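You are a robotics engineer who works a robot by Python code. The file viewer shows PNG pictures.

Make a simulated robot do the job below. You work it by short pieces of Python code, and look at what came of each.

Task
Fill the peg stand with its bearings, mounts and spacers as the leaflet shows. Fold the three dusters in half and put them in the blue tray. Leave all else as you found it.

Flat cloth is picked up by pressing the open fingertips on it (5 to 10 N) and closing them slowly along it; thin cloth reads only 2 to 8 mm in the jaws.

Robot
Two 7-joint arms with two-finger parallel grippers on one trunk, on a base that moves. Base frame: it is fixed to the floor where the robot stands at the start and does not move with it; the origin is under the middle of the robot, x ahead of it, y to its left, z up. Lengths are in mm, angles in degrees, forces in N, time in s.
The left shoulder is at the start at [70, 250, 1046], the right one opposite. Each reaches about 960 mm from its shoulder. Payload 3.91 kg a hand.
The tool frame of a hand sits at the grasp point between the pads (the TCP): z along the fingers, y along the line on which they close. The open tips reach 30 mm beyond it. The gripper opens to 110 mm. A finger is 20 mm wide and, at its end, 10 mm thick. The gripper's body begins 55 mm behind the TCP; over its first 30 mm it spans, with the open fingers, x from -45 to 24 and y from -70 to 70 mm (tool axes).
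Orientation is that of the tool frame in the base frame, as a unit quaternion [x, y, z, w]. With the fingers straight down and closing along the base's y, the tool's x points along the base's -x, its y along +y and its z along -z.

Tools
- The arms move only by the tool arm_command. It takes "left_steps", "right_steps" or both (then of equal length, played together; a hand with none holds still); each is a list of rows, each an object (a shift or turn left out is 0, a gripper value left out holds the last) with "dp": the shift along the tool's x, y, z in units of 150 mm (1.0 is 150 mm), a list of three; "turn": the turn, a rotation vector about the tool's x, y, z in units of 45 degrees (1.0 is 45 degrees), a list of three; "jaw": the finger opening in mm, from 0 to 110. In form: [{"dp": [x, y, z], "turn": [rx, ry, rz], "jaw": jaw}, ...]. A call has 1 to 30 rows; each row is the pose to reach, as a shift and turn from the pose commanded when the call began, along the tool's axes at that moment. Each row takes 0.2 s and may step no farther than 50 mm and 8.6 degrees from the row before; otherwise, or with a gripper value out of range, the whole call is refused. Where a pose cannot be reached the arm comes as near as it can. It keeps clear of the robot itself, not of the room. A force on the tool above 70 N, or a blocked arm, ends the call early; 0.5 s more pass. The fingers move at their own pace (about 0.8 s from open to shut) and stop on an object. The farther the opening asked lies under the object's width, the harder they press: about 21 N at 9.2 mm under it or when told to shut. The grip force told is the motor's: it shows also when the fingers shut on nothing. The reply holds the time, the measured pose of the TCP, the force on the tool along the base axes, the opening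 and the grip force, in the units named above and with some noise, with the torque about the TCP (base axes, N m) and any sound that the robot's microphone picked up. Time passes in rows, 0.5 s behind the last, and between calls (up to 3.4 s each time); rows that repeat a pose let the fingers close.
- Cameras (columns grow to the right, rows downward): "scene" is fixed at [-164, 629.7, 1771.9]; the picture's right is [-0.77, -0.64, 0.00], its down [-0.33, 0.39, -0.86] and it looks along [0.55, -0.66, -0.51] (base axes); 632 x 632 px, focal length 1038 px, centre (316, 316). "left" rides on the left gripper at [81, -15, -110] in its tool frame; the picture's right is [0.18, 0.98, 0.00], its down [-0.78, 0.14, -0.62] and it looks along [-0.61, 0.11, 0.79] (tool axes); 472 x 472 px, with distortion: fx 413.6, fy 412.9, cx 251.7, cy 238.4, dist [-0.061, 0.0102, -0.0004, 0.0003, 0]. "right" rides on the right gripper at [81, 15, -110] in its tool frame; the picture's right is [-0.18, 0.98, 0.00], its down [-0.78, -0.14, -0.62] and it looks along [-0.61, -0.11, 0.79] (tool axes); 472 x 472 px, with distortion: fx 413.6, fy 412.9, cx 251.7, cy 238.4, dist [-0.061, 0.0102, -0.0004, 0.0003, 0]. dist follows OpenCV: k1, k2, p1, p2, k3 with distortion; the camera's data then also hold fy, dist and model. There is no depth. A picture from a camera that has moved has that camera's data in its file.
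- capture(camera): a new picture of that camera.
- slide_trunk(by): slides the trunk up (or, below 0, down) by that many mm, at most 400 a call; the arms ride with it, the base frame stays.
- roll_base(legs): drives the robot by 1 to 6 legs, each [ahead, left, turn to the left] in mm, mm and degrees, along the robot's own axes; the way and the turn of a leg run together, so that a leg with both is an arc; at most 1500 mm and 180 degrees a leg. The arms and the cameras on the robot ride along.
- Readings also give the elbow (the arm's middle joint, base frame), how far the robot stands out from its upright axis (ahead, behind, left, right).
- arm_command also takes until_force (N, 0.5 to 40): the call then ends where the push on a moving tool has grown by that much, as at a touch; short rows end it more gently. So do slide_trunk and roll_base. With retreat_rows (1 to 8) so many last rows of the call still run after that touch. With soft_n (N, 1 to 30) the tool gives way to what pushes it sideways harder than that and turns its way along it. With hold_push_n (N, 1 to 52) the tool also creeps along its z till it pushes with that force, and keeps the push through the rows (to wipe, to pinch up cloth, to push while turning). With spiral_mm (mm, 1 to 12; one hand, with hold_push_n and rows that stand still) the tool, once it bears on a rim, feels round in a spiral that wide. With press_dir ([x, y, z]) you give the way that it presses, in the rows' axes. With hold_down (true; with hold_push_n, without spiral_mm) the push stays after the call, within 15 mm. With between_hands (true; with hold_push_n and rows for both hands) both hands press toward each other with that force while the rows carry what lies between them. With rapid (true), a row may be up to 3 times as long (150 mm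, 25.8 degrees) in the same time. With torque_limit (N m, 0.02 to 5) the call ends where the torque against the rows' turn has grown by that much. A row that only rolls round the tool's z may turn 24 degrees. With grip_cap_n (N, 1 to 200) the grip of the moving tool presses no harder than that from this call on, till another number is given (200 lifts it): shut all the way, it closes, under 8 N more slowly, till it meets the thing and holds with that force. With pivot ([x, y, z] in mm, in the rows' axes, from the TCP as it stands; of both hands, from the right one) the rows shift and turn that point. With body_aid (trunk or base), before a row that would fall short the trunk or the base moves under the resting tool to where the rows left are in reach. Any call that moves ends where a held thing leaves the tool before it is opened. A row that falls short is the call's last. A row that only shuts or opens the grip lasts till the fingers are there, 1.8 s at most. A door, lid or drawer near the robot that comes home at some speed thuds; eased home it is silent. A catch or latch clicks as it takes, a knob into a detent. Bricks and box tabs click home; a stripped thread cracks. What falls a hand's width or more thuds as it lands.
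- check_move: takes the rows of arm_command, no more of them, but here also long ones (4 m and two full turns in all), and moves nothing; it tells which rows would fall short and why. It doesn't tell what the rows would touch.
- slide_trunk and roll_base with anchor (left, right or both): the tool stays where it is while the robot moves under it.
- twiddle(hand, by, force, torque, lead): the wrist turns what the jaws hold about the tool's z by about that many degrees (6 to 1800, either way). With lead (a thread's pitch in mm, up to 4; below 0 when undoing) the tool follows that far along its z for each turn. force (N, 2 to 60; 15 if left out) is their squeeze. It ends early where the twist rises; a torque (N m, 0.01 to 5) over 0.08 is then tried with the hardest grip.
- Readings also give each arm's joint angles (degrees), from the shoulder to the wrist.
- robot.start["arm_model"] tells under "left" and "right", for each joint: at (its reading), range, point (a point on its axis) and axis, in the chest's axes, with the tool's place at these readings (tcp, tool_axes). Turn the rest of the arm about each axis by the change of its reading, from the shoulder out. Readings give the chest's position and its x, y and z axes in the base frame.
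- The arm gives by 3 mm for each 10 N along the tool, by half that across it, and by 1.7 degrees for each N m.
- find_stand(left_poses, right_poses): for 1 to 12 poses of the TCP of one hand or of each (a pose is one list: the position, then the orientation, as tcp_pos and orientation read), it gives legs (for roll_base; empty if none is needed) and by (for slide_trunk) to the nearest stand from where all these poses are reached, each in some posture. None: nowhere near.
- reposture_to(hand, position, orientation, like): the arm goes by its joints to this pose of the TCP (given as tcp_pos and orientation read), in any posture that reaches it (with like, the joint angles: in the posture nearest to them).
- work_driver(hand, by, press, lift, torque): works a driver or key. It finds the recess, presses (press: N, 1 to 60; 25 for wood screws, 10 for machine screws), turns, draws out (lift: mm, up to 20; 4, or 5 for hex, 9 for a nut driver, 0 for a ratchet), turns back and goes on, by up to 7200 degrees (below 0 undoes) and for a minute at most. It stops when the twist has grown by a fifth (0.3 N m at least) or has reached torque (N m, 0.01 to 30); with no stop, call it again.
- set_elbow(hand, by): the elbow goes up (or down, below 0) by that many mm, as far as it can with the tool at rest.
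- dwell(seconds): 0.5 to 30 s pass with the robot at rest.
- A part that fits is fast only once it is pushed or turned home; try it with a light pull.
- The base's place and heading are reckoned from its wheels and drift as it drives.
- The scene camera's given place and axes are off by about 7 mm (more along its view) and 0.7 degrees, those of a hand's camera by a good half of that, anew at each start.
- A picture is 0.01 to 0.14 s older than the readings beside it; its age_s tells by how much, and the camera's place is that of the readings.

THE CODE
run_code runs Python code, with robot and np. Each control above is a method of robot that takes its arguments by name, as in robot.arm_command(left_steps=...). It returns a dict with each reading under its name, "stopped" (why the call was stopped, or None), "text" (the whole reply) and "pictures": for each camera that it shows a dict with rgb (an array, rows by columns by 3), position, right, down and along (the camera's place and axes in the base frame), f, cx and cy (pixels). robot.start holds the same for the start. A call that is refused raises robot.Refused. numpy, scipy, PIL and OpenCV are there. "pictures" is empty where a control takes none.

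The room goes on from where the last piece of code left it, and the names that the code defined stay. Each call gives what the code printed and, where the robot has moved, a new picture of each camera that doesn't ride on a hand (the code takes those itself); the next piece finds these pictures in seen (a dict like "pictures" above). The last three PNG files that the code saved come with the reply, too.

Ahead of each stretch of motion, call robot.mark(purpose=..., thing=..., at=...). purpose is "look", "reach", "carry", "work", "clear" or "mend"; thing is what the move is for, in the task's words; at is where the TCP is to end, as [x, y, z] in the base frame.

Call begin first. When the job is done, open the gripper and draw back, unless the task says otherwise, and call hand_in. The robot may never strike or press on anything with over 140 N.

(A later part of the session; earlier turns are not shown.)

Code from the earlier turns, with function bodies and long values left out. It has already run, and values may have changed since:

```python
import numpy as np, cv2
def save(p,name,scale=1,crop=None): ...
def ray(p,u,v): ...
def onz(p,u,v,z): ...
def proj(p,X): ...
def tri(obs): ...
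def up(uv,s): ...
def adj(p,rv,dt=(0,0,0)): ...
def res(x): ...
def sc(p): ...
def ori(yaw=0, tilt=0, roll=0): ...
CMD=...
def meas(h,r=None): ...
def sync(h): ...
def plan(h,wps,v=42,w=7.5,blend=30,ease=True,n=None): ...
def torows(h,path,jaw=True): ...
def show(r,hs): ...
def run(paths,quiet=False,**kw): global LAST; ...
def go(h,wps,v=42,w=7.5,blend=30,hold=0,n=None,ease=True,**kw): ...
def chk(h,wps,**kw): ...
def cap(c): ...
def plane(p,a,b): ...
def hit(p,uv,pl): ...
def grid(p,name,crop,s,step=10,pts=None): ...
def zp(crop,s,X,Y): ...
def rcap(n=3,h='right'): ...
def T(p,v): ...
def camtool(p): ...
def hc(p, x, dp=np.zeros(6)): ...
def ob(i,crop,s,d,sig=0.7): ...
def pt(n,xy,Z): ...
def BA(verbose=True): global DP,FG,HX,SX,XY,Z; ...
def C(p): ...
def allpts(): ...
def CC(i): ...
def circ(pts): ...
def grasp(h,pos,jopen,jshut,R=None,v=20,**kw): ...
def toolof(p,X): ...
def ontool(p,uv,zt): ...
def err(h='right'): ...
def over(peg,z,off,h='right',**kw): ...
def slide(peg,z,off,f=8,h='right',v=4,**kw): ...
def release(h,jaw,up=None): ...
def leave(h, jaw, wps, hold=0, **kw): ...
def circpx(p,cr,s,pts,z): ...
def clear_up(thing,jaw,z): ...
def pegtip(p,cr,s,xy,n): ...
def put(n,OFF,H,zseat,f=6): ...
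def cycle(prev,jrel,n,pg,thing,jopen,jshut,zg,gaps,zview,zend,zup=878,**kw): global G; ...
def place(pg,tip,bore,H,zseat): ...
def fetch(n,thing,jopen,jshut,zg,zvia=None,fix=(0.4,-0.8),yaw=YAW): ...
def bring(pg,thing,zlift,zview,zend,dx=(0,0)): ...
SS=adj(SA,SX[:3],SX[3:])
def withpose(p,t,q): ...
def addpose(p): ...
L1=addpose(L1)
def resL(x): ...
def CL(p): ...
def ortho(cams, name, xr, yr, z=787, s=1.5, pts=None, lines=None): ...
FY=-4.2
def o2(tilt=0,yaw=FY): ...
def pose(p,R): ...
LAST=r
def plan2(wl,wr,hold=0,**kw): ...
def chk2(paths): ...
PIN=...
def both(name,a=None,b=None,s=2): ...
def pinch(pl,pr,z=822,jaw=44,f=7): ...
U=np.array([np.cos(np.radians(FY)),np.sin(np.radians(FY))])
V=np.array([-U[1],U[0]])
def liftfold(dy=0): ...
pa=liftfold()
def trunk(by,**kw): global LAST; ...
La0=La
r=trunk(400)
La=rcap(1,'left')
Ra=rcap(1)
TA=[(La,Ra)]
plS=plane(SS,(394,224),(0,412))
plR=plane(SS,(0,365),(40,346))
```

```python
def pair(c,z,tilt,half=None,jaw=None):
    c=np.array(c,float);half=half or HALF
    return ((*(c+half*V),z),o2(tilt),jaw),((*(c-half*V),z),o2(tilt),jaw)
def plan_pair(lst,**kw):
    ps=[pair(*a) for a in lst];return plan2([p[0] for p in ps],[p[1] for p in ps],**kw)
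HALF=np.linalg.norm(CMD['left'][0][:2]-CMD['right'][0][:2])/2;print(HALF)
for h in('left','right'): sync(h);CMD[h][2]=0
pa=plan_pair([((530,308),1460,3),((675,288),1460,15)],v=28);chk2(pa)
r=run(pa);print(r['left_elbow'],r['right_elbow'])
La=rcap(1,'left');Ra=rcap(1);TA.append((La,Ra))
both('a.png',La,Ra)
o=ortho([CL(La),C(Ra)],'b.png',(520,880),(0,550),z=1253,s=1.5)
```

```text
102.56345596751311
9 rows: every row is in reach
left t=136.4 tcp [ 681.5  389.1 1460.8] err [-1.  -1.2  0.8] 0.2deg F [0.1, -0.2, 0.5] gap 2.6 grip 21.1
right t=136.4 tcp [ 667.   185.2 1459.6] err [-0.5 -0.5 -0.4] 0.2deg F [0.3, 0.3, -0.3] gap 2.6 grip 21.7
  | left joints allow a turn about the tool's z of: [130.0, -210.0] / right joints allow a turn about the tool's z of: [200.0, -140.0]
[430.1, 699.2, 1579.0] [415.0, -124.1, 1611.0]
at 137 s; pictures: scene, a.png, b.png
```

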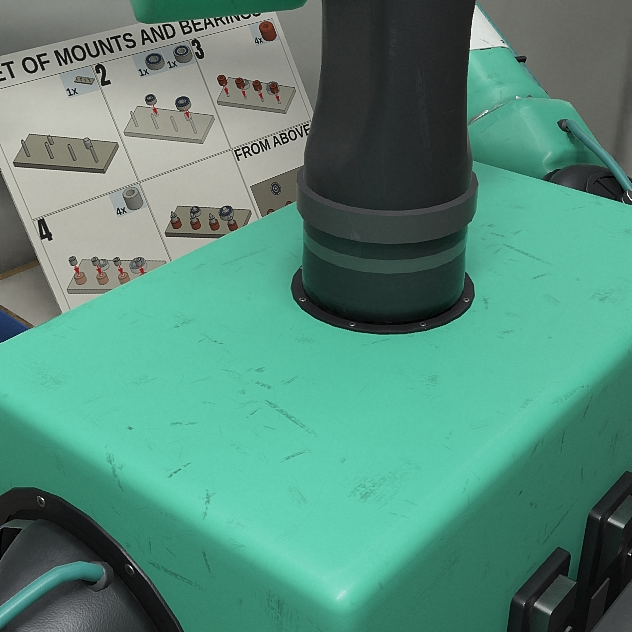

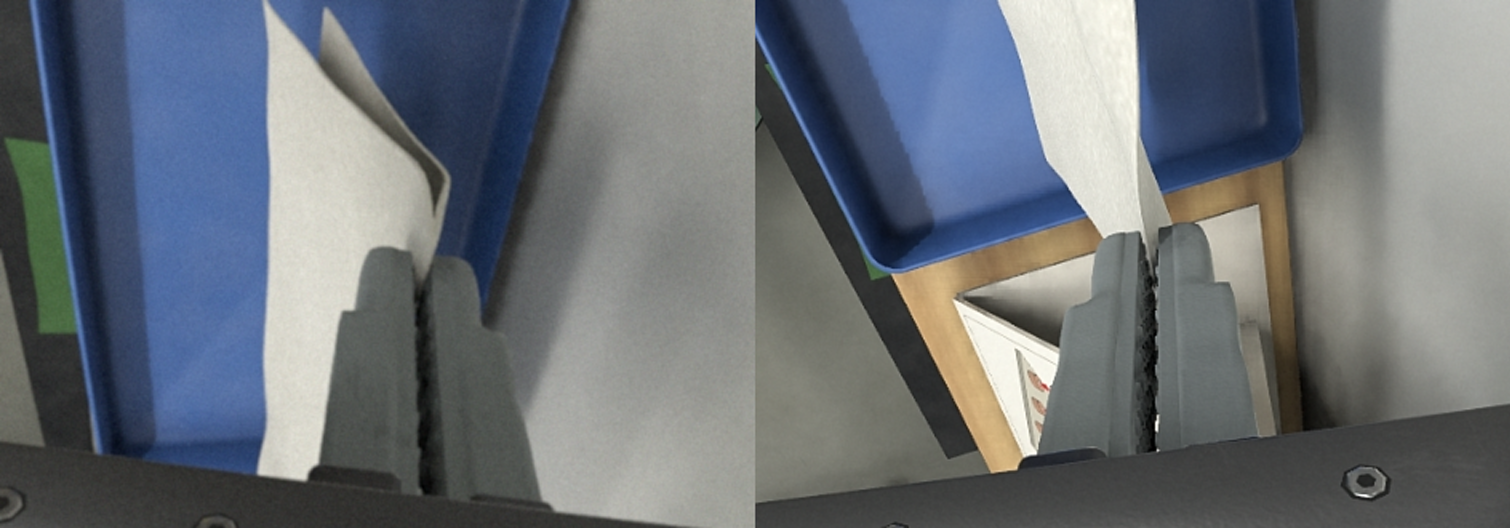

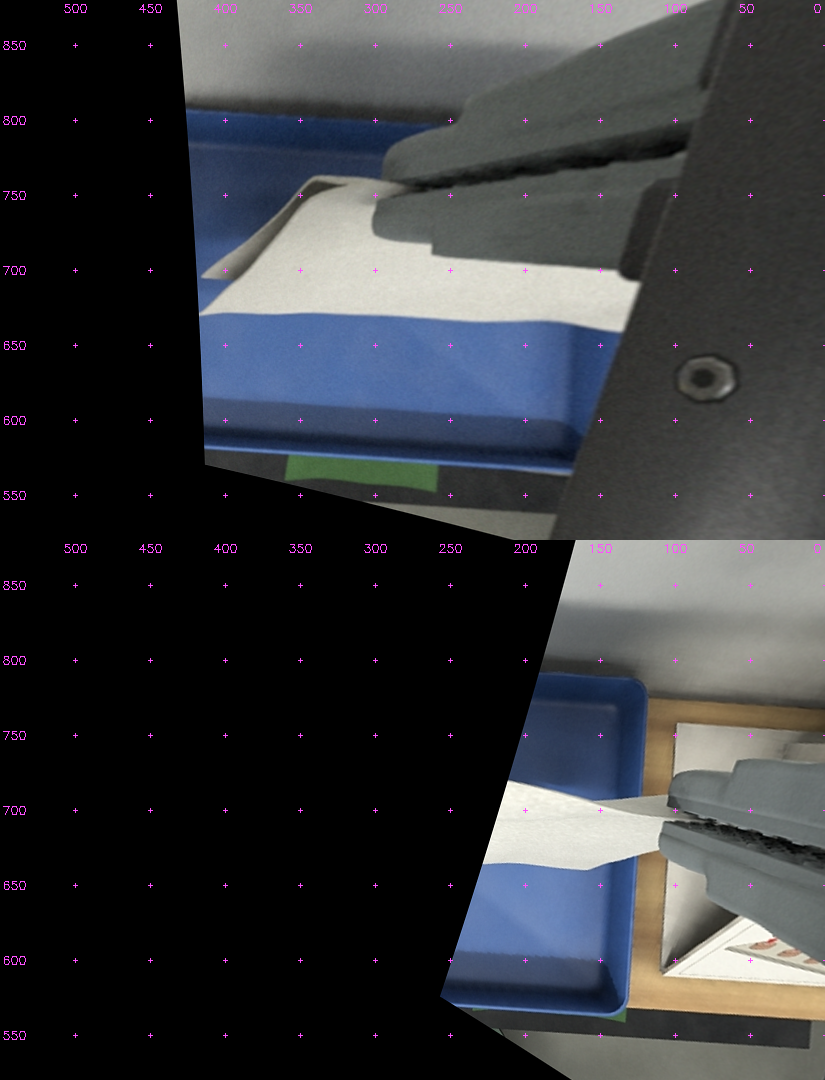

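```python
T0=np.array([577,293.5]);ZF=1214
def tp(s,h,tilt,dv=0,jaw=None):
    t=np.radians(tilt);return (T0+(s-30*np.sin(t))*U+dv*V,ZF+h+30*np.cos(t),tilt,None,jaw)
pa=plan_pair([tp(48,172,13),tp(24,153,12),tp(52,135,14),tp(100,92,19),tp(150,42,23),tp(174,18,24)],v=20,blend=12);chk2(pa)
print(pa['right'][-1][0],pa['left'][-1][0])
robot.mark(purpose='carry',thing='white duster',at=[float(a) for a in pa['right'][-1][0]])
r=run(pa);print(r['left_elbow'],r['right_elbow'])
La=rcap(1,'left');Ra=rcap(1);TA.append((La,Ra))
both('a.png',La,Ra)
o=ortho([CL(La),C(Ra)],'b.png',(520,880),(0,550),z=1217,s=1.5)
```

```text
17 rows: every row is in reach
[ 730.9  179.4 1259.4] [ 745.9  383.9 1259.4]
left t=142.5 tcp [ 744.9  381.6 1260.1] err [-1.  -2.3  0.7] 0.5deg F [0.4, 0.1, 0.2] gap 2.6 grip 21.5
right t=142.5 tcp [ 729.3  177.7 1258.9] err [-1.6 -1.7 -0.5] 0.5deg F [-0.2, 0.6, -0.6] gap 2.6 grip 21.2
  | left joints allow a turn about the tool's z of: [140.0, -210.0] / right joints allow a turn about the tool's z of: [230.0, -150.0]
[455.8, 693.0, 1483.0] [449.0, -118.0, 1519.1]
at 143 s; pictures: scene, a.png, b.png
```

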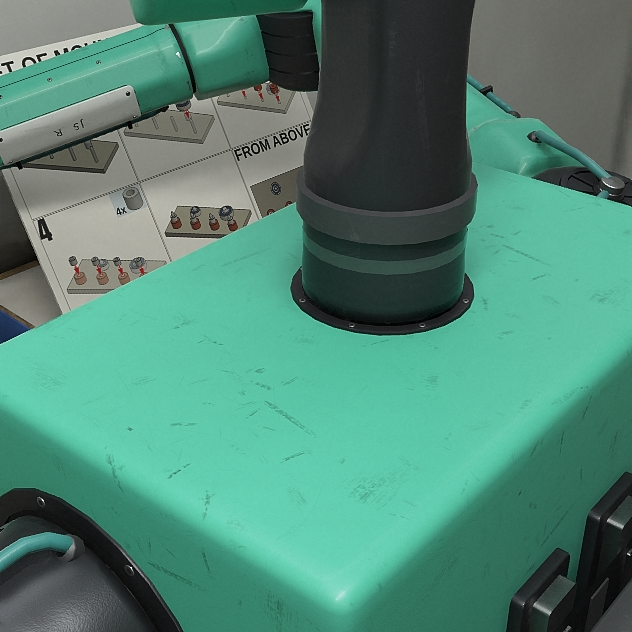

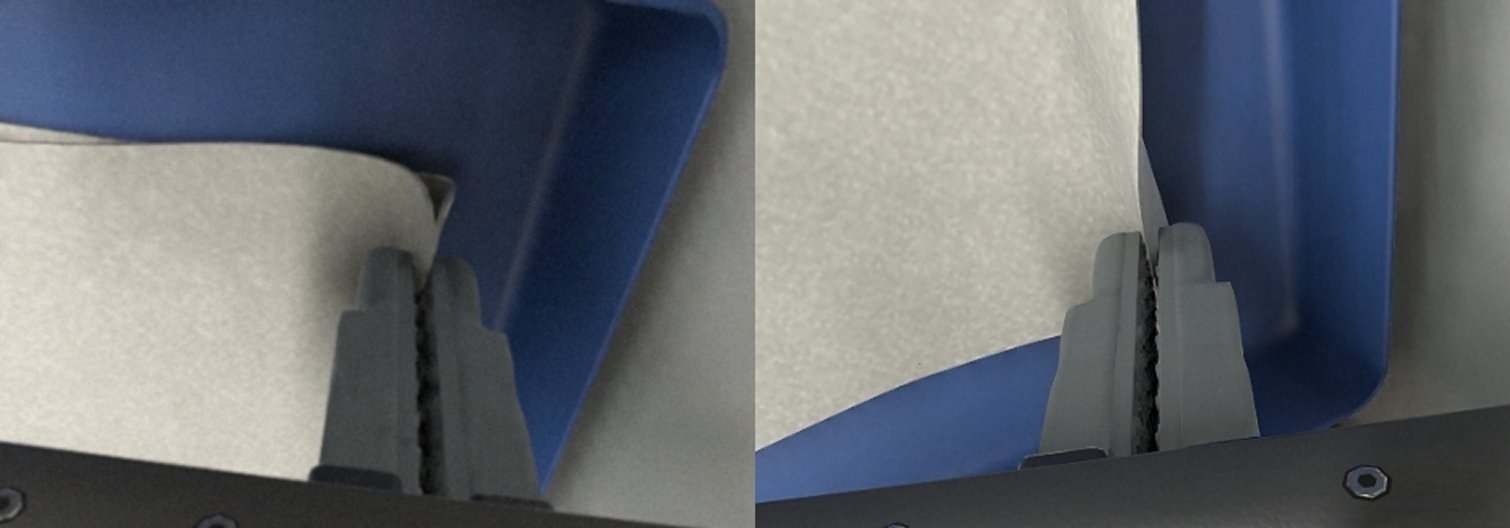

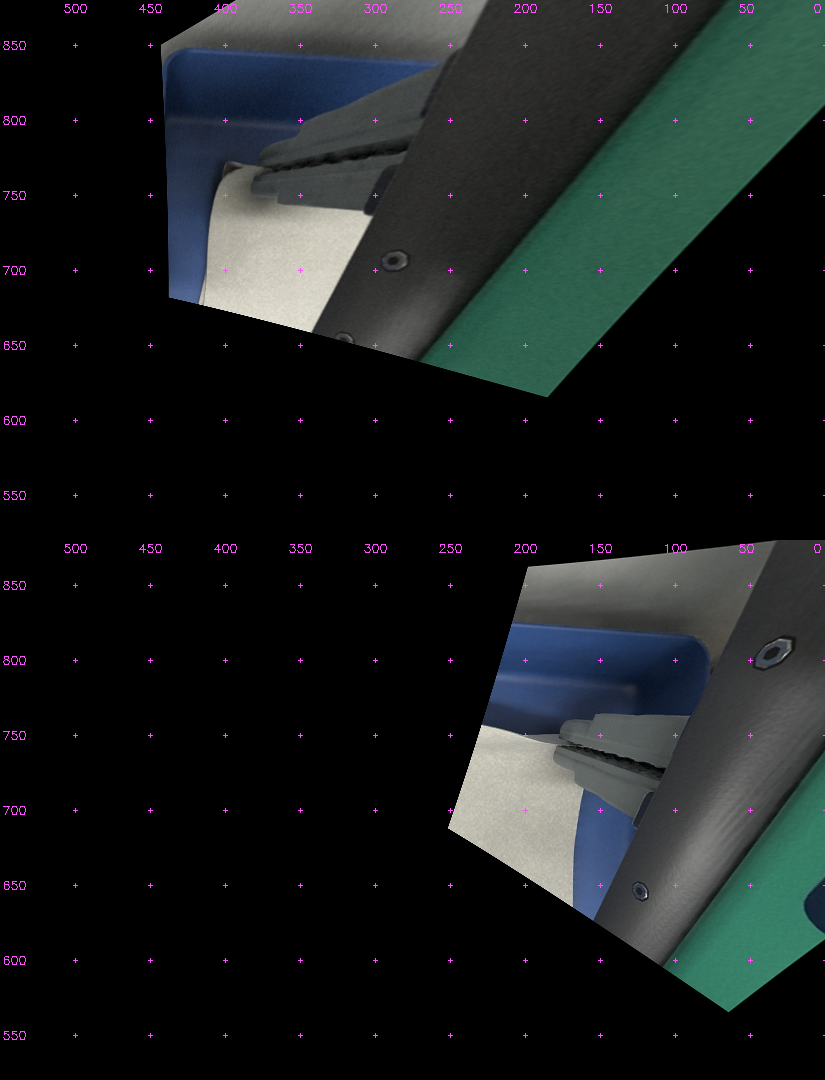

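```python
def letgo(hrel,jaw=22,thing='duster',s=174):
    robot.mark(purpose='clear',thing=thing,at=[640,187,1400])
    first={h:[(CMD[h][0],CMD[h][1],jaw)] for h in('left','right')}
    for h in first: CMD[h][2]=jaw
    pa=plan_pair([tp(s-2,hrel+45,23,0,jaw),tp(85,165,3,0,44)],v=30,blend=20)
    return run({h:first[h]+pa[h] for h in pa})
r=letgo(18,thing='white duster')
La=rcap(1,'left');Ra=rcap(1);TA.append((La,Ra))
both('a.png',La,Ra)
o=ortho([CL(La),C(Ra)],'b.png',(520,880),(0,550),z=1217,s=1.5)
```

```text
left t=145.5 tcp [ 667.3  388.1 1409.7] err [-0.4 -1.6  0.7] 0.2deg F [0.1, 0.2, 0.2] gap 44.8 grip 0.0
right t=145.5 tcp [ 652.4  184.2 1408.5] err [-0.3 -0.9 -0.5] 0.3deg F [0.2, 0.3, -0.4] gap 44.3 grip 0.1
  | left joints allow a turn about the tool's z of: [130.0, -210.0] / right joints allow a turn about the tool's z of: [220.0, -140.0]
at 146 s; pictures: scene, a.png, b.png
```

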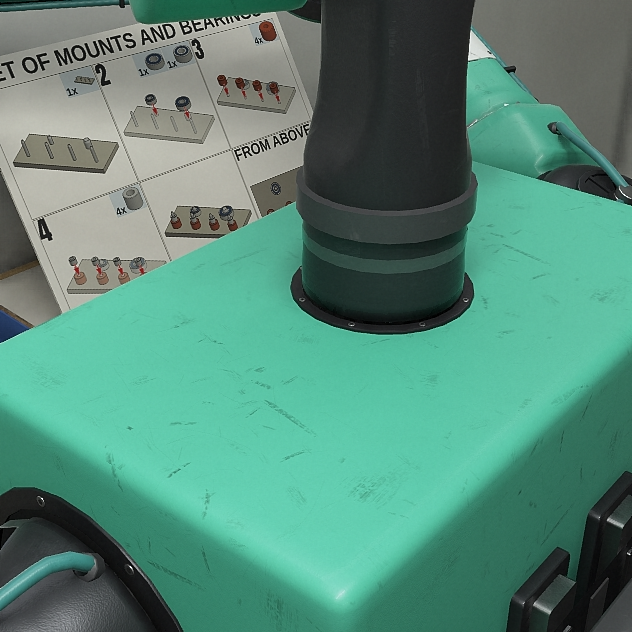

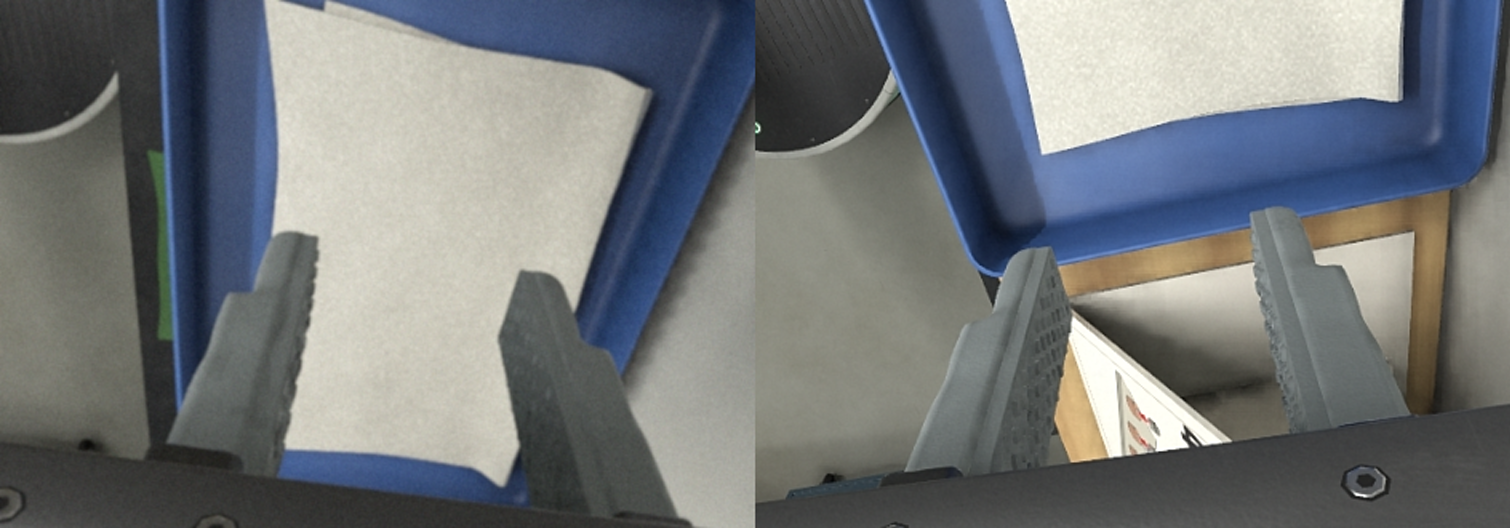

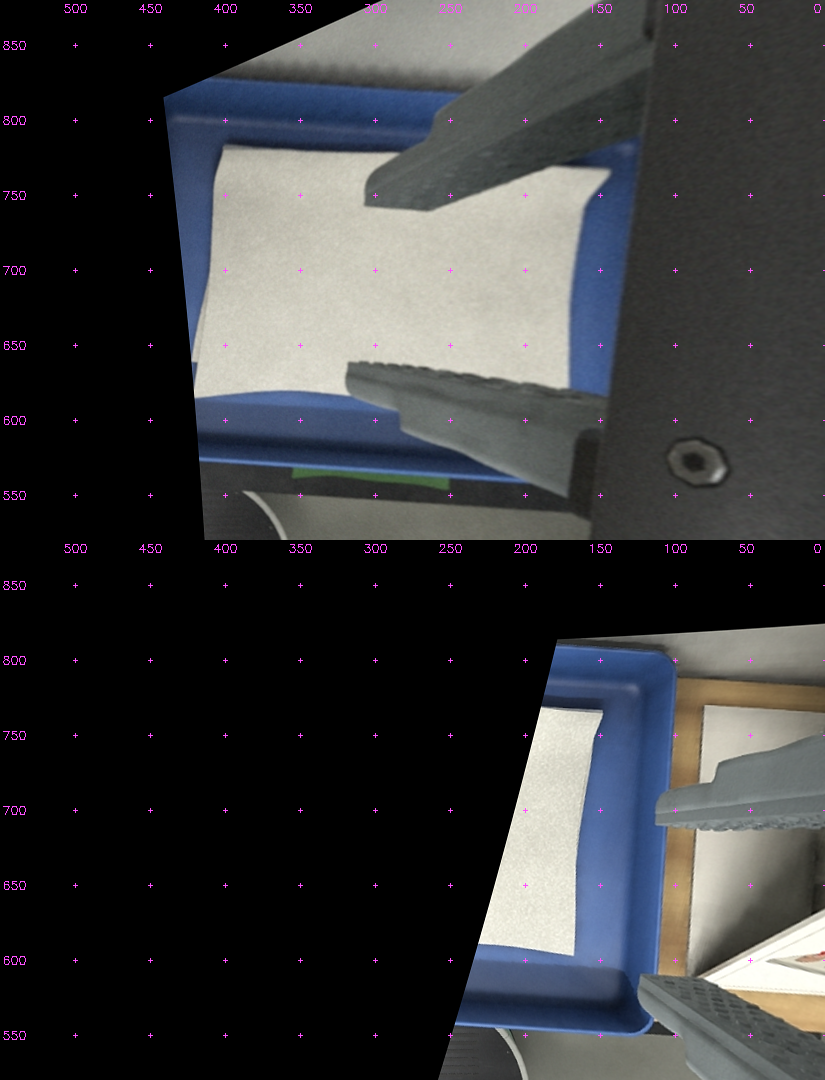

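```python
La=rcap(4,'left');Ra=rcap(4)
grid(La,'a.png',(140,0,440,130),5,10);grid(Ra,'b.png',(140,0,440,130),5,10);grid(La,'c.png',(160,240,380,330),6,10)
print(tri([(CL(La),314,304),(C(Ra),403,63)]))
print(onz(CL(La),166,0,1218),onz(CL(La),203,1,1216),onz(C(Ra),180,97,1218))
```

```text
(array([ 763.9,  150.4, 1223.6]), [0.1, 0.1])
[ 615.9  420.6 1218. ] [ 639.2  421.7 1216. ] [ 604.   167.4 1218. ]
at 146 s; pictures: a.png, b.png, c.png
```

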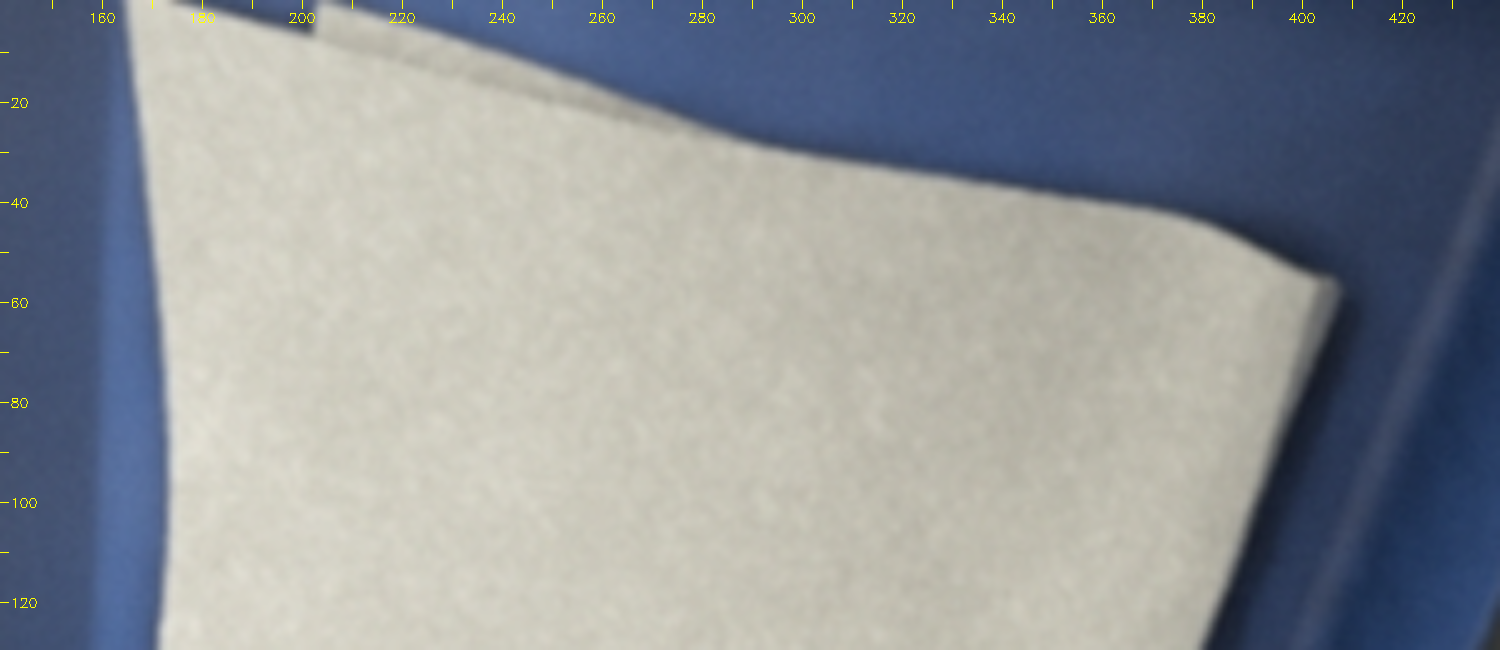

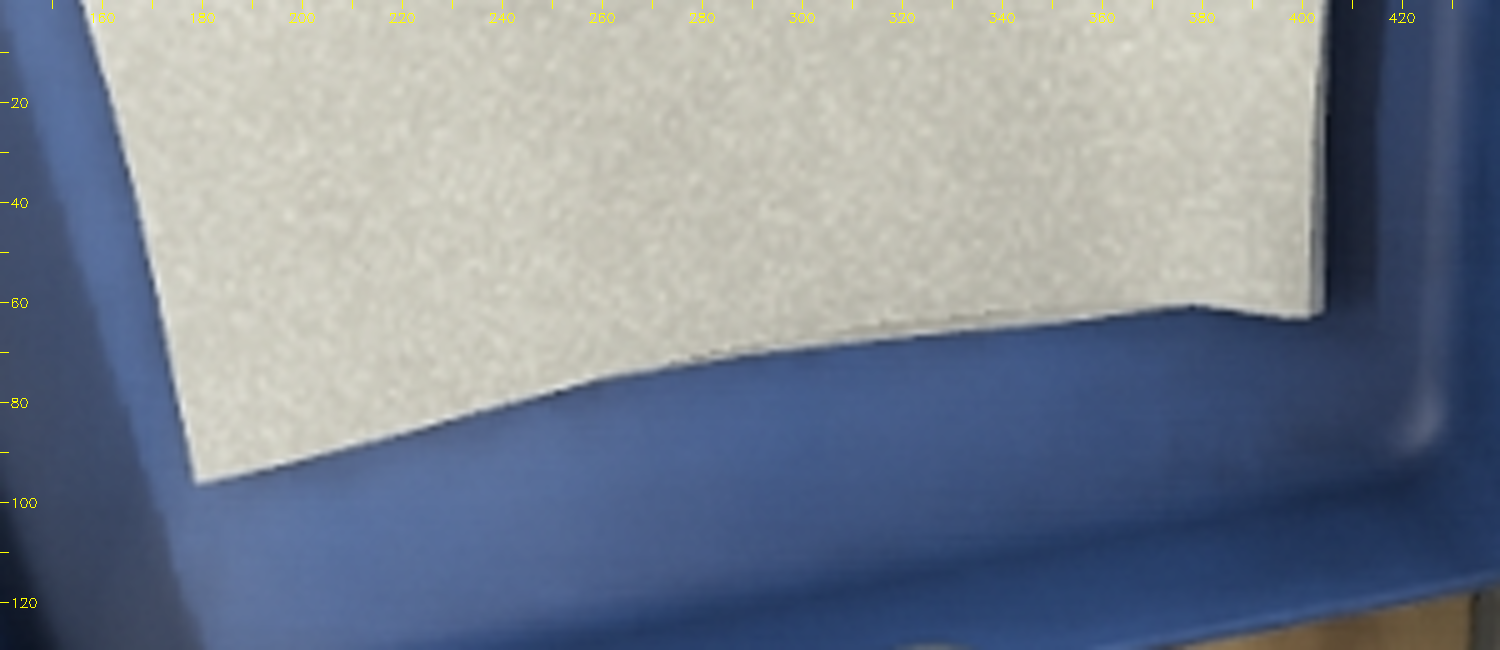

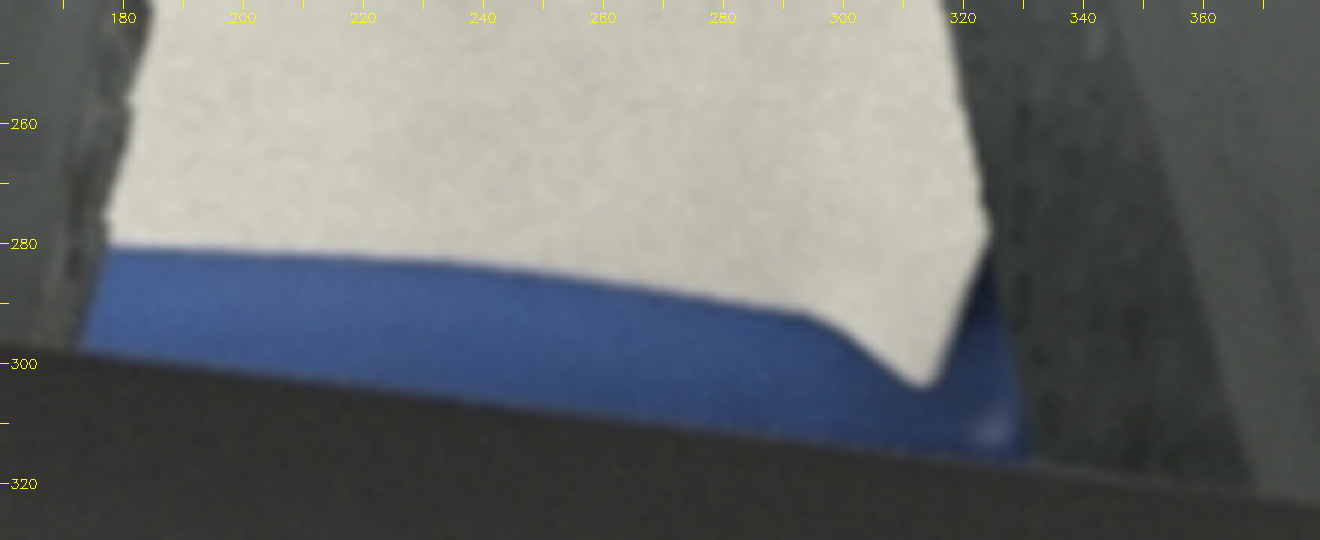

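```python
plV=(np.array([583,87,0.]),np.array([V[0],V[1],0]))
print('leaflet edge',[hit(SS,uv,plV) for uv in[(79,352),(30,241),(0,170)]])
def centre(nm): return (PIN[nm][0]+PIN[nm][1])/2
PIN['green']=(np.array([601,151.]),np.array([586.5,-52.]))
HALF=np.linalg.norm(PIN['green'][0]-PIN['green'][1])/2
robot.mark(purpose='reach',thing='green duster',at=[581,-52,817])
pa=plan_pair([((500,265),1365,0,None,44),(centre('green')-140*U,1315,0)],v=42,blend=50);chk2(pa)
r=run(pa);print(r['left_elbow'],r['right_elbow'])
Lh=rcap(2,'left');Rh=rcap(2)
o=ortho([CL(Lh),C(Rh)],'b.png',(380,820),(-150,250),z=787,s=2,pts=PIN['green'])
```

```text
leaflet edge [array([ 585.2,   86.8, 1209.2]), array([ 648.6,   82.2, 1312. ]), array([ 685.5,   79.5, 1377.1])]
11 rows: every row is in reach
left t=148.9 tcp [ 459.7  159.8 1315.9] err [-1.9 -1.4  0.9] 0.3deg F [0.0, 0.1, 0.4] gap 44.8 grip 0.2
right t=148.9 tcp [ 444.9  -43.  1315.4] err [-1.8 -1.3  0.4] 0.1deg F [0.1, 0.2, -0.3] gap 44.3 grip 0.0
  | left joints allow a turn about the tool's z of: [170.0, -200.0] / right joints allow a turn about the tool's z of: [200.0, -140.0]
[478.0, 530.0, 1538.1] [217.1, -336.9, 1498.2]
at 149 s; pictures: scene, b.png
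```

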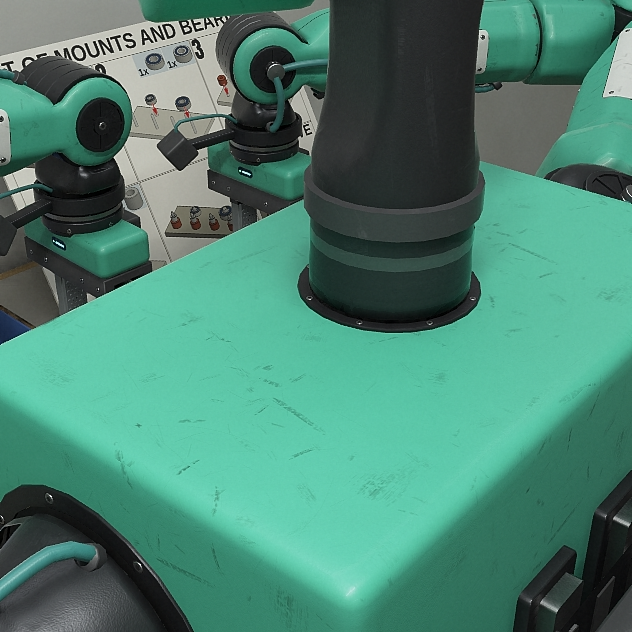

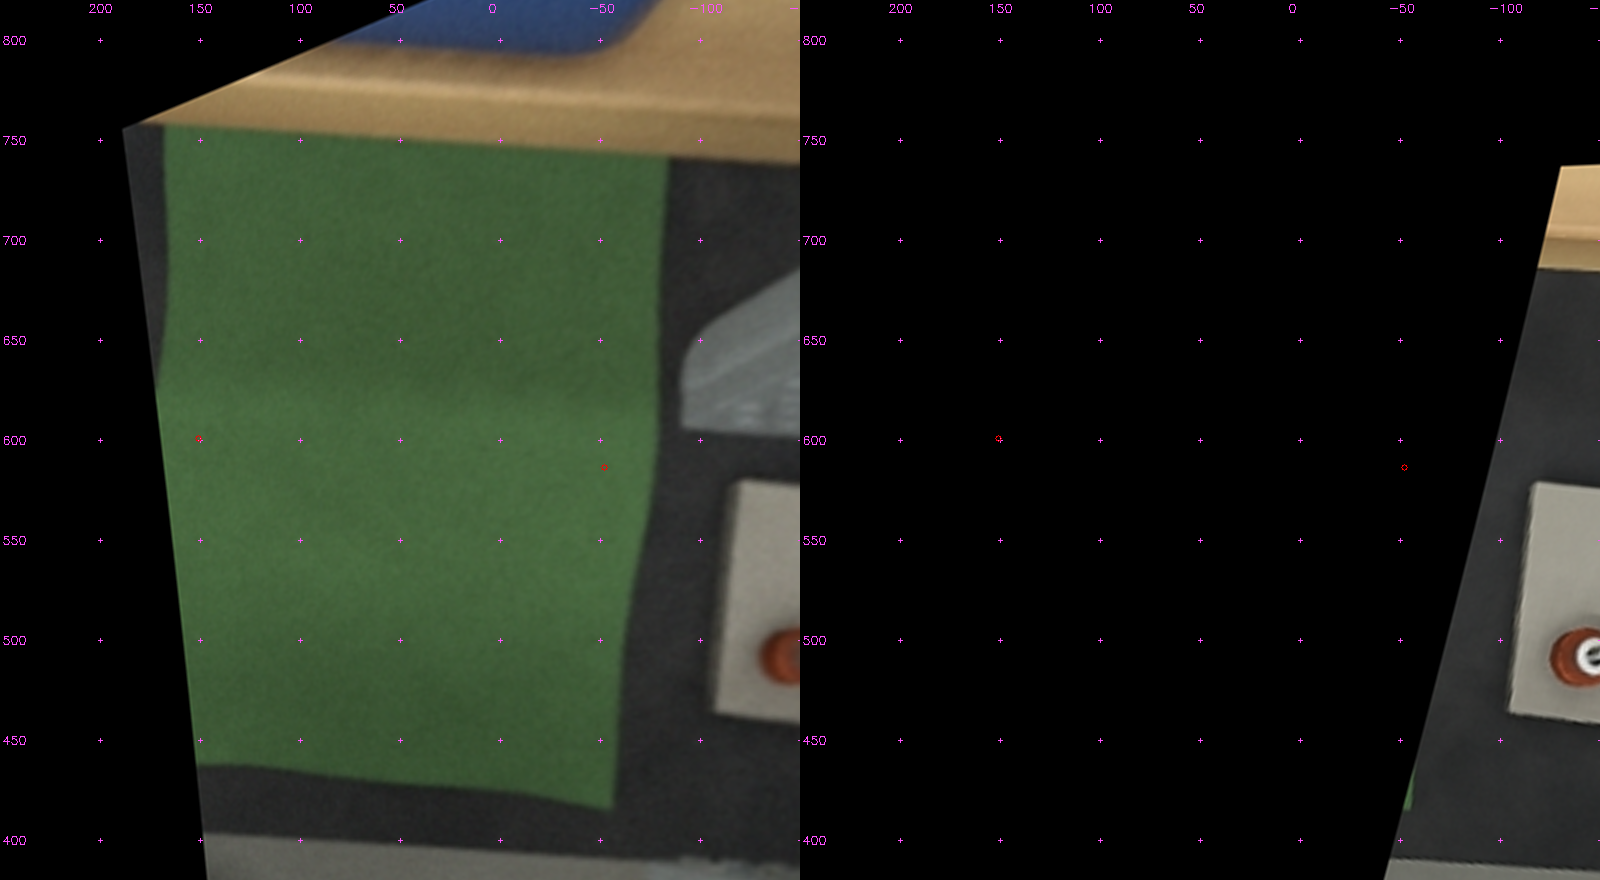

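```python
r=trunk(-400)
Lh2=rcap(2,'left');Rh2=rcap(2)
o=ortho([CL(Lh2),C(Rh2)],'b.png',(380,620),(-150,250),z=787,s=2,pts=PIN['green'])
```

```text
left t=154.7 tcp [458.5 160.2 916.6] err [-3.1 -1.   1.6] 0.3deg F [0.1, -0.3, 0.1] gap 44.8 grip 0.1
right t=154.7 tcp [444.3 -42.5 916.6] err [-2.4 -0.8  1.6] 0.1deg F [0.2, 0.3, -0.2] gap 44.3 grip 0.0
  trunk [-480.0, 460.0] elbows [478.0, 530.2, 1139.1] [216.9, -336.7, 1098.1]
at 155 s; pictures: scene, b.png
```

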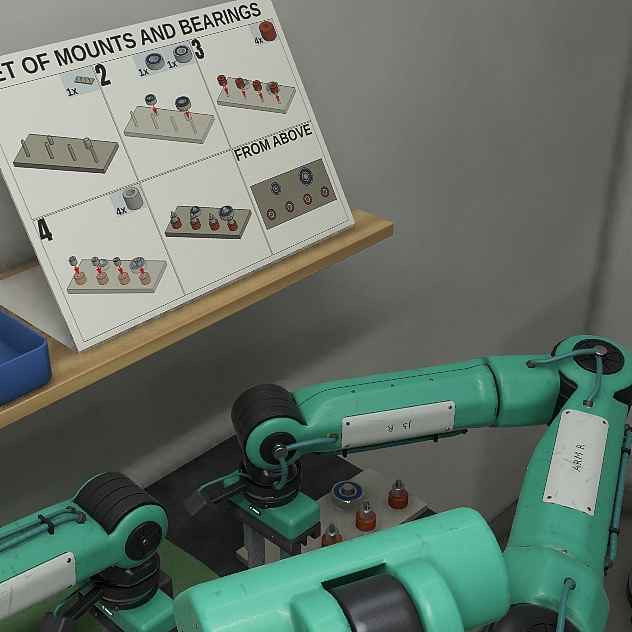

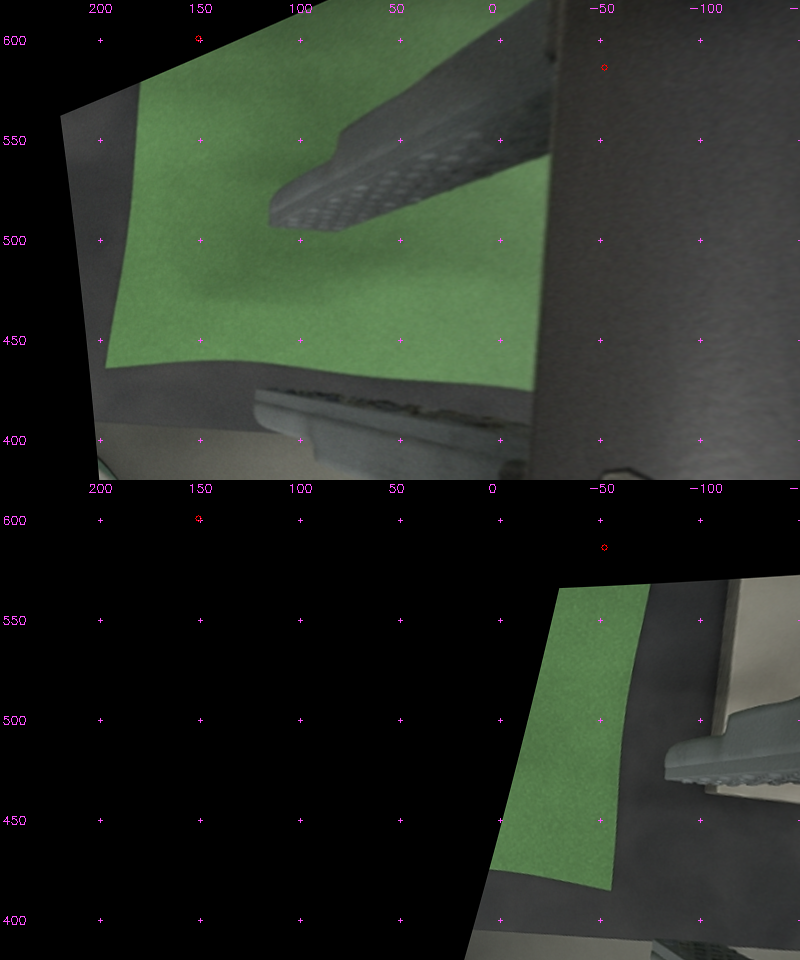

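```python
def pinch(pl,pr,z=821,jaw=44,f=7,thing=''):
    for h in('left','right'): sync(h);CMD[h][2]=jaw
    robot.mark(purpose='reach',thing=thing,at=[*pr,816])
    r=run(plan2([((*pl,852),o2(),jaw),((*pl,z-1.5),)],[((*pr,852),o2(),jaw),((*pr,z),)],v=32,blend=22))
    print(r['left_elbow'],r['right_elbow'])
    if r['stopped']: return r
    robot.mark(purpose='work',thing=thing,at=[*pr,816])
    js=[jaw]*3+list(range(jaw-5,11,-5))+[0]
    r=run({h:[(CMD[h][0],CMD[h][1],j) for j in js] for h in('left','right')},hold_push_n=f)
    return r
def liftfold(back=136,ztop=1015):
    a=CMD['left'][0][:2].copy();b=CMD['right'][0][:2].copy()
    def w(p,s): return [((*(p-4*U),835),o2(),0),((*(p-106*U+s*V),912),),((*(p-back*U+s*V),968),),((*(p-back*U+s*V),ztop),)]
    return plan2(w(a,1),w(b,-1),v=28,blend=25)
PIN['green']=(np.array([595.5,152.]),np.array([579.5,-51.]))
r=pinch(*PIN['green'],thing='green duster')
La,Ra=both('a.png')
if not r['stopped'] and all(2<r[h+'_finger_gap']<9 for h in('left','right')):
    robot.mark(purpose='work',thing='green duster',at=[444,-42,1015])
    r=run(liftfold());print(r['left_elbow'],r['right_elbow'])
    La=rcap(1,'left');Ra=rcap(1);both('b.png',La,Ra)
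```

```text
left t=157.3 tcp [596.9 152.4 818.4] err [ 1.4  0.4 -1.1] 0.3deg F [-0.3, 0.2, 0.3] gap 44.8 grip 0.1
right t=157.3 tcp [580.  -50.5 819.8] err [ 0.5  0.5 -1.2] 0.3deg F [0.1, 0.3, -0.4] gap 44.3 grip 0.0
  | left joints allow a turn about the tool's z of: [150.0, -190.0] / right joints allow a turn about the tool's z of: [210.0, -130.0]
[487.2, 504.8, 1065.9] [307.9, -293.7, 1083.0]
left t=165.5 tcp [596.4 152.  814. ] err [ 0.9  0.  -5.5] 0.3deg F [-0.6, 1.0, 7.9] gap 0.0 grip 12.1
right t=165.5 tcp [580.  -50.4 816.1] err [ 0.5  0.6 -4.9] 0.2deg F [1.2, 1.2, 6.4] gap 6.1 grip 2.7
  | left joints allow a turn about the tool's z of: [150.0, -190.0] / right joints allow a turn about the tool's z of: [210.0, -130.0]
at 166 s; pictures: scene, a.png
```

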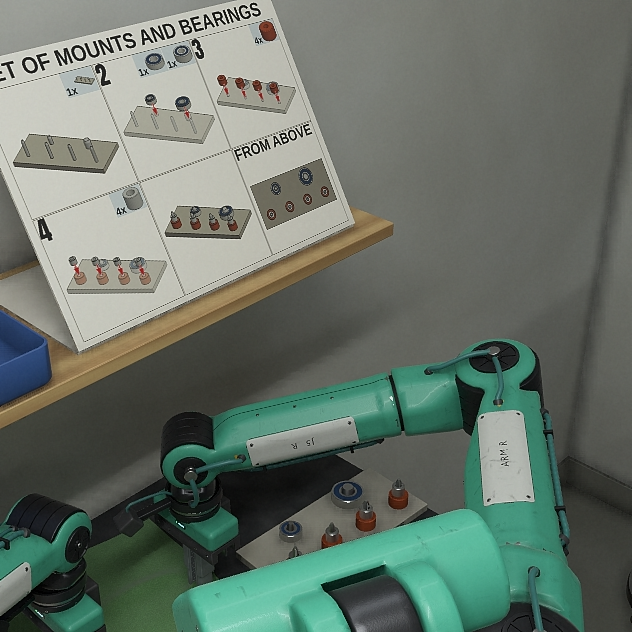

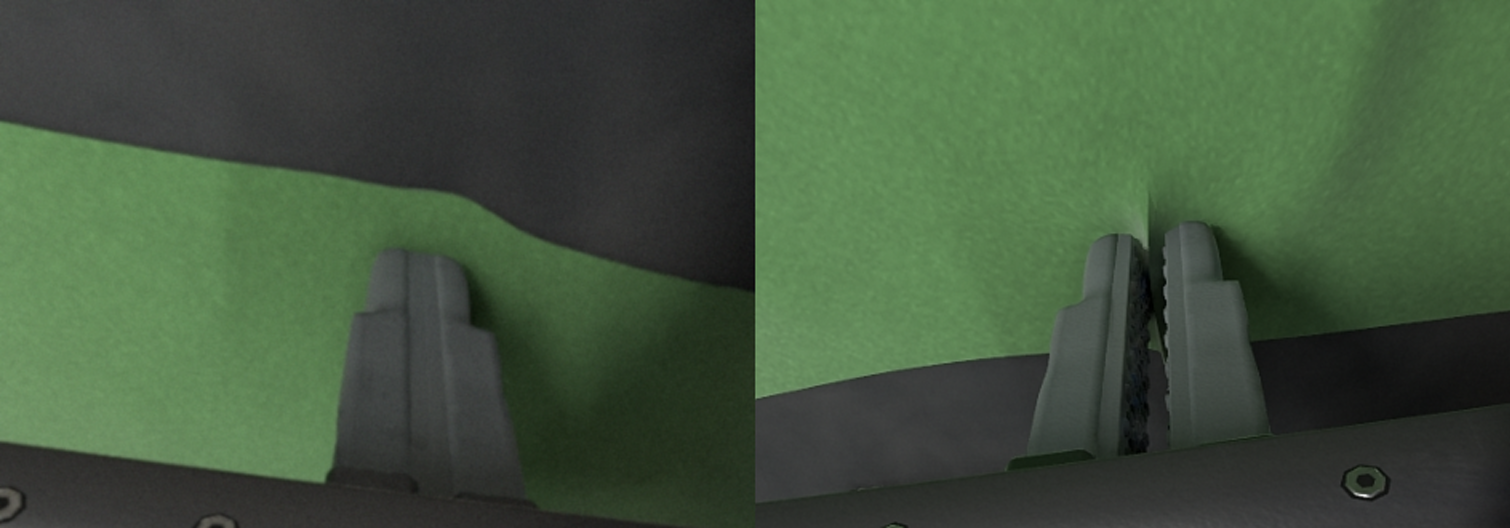

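```python
La=rcap(3,'left');Ra=rcap(3)
o=ortho([CL(La),CL(Lh2),CL(L1)],'a.png',(480,720),(100,240),z=787,s=3.5,pts=PIN['green'])
Sn=adj(cap('scene'),SX[:3],SX[3:])
o=ortho([Sn,SS],'b.png',(420,820),(-150,200),z=787,s=2,pts=PIN['green'])
print(meas('left')[1].as_matrix().round(4).tolist(),LAST['left_wrist_torque'],LAST['right_wrist_torque'])
```

```text
[[0.0735, 0.9973, -0.0013], [0.9973, -0.0734, 0.0043], [0.0042, -0.0016, -1.0]] [0.03, 0.06, 0.02] [0.03, 0.02, 0.01]
at 166 s; pictures: a.png, b.png
```

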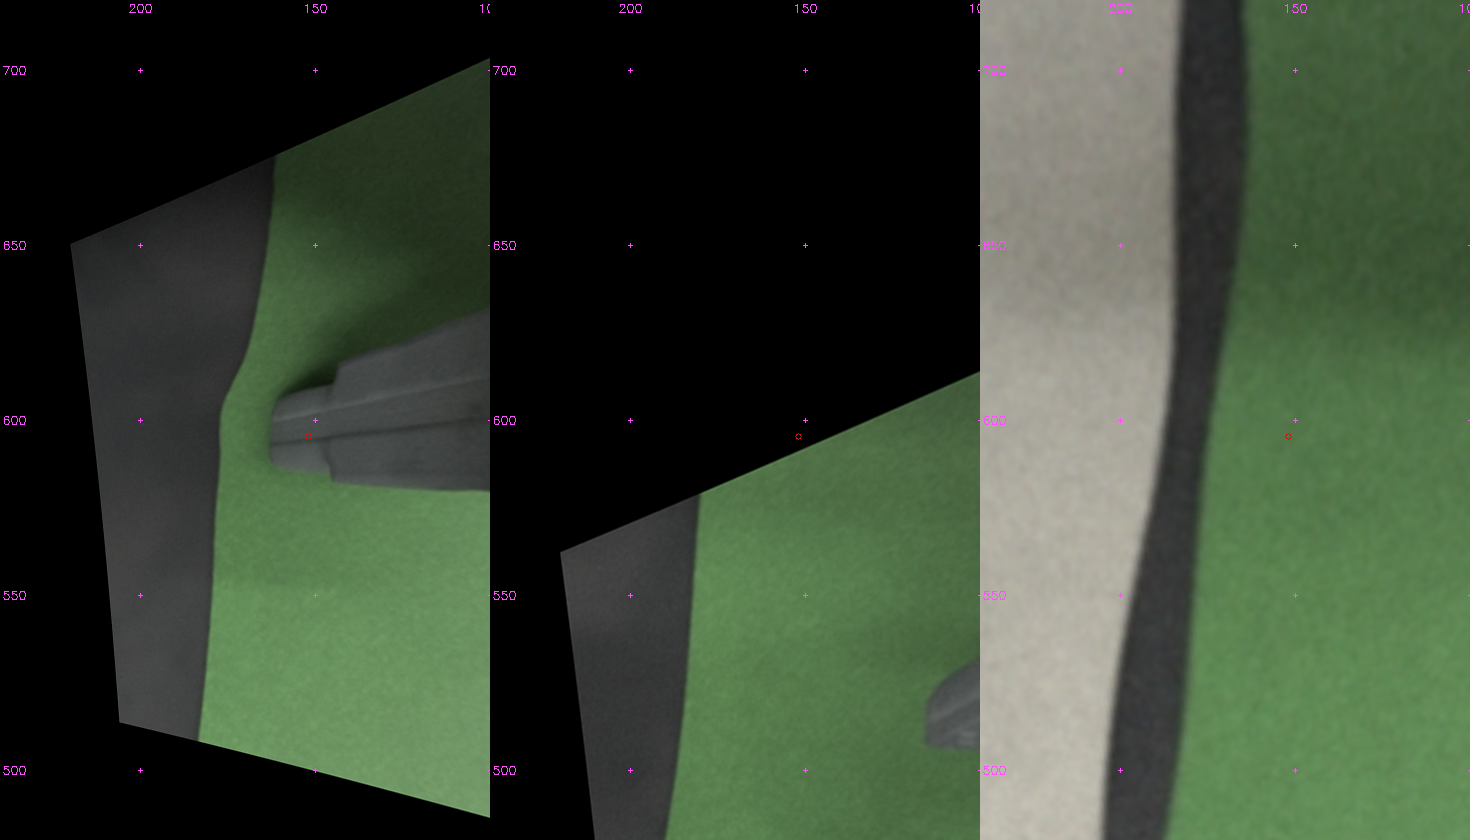

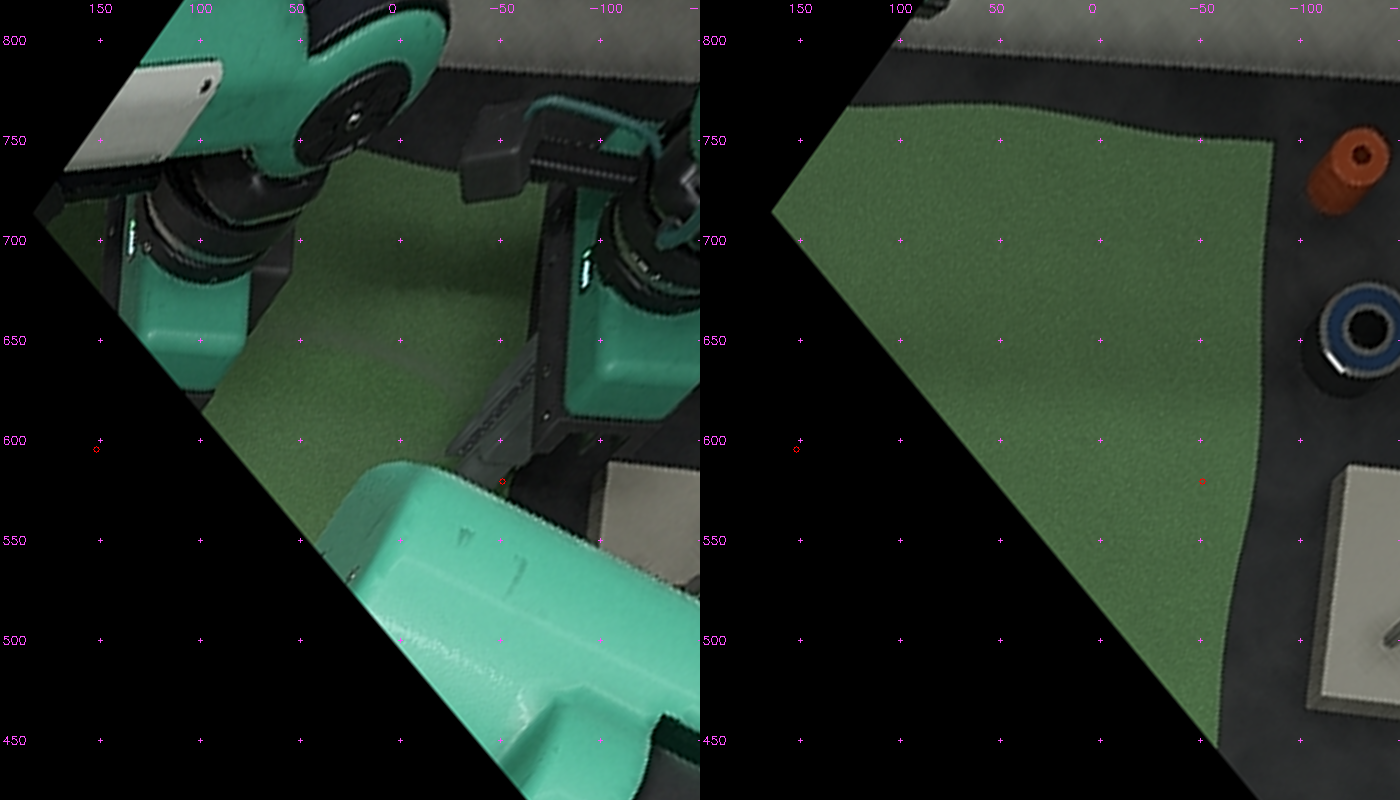

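```python
robot.mark(purpose='mend',thing='green duster',at=[575,155,895])
sync('left');CMD['left'][2]=0
r=go('left',[((595,152,835),o2(),0),((575,155,895),o2(),44)],v=30)
La=rcap(3,'left');Ra=rcap(2)
both('b.png',La,Ra)
o=ortho([CL(La),CL(Lh2)],'a.png',(400,720),(0,240),z=787,s=3,pts=PIN['green'])
```

```text
left t=166.7 tcp [575.3 156.3 891.9] err [ 0.3  1.3 -3.1] 0.3deg F [-0.1, 0.3, 0.2] gap 44.2 grip 0.1
  | left joints allow a turn about the tool's z of: [150.0, -190.0]
at 167 s; pictures: scene, b.png, a.png
```

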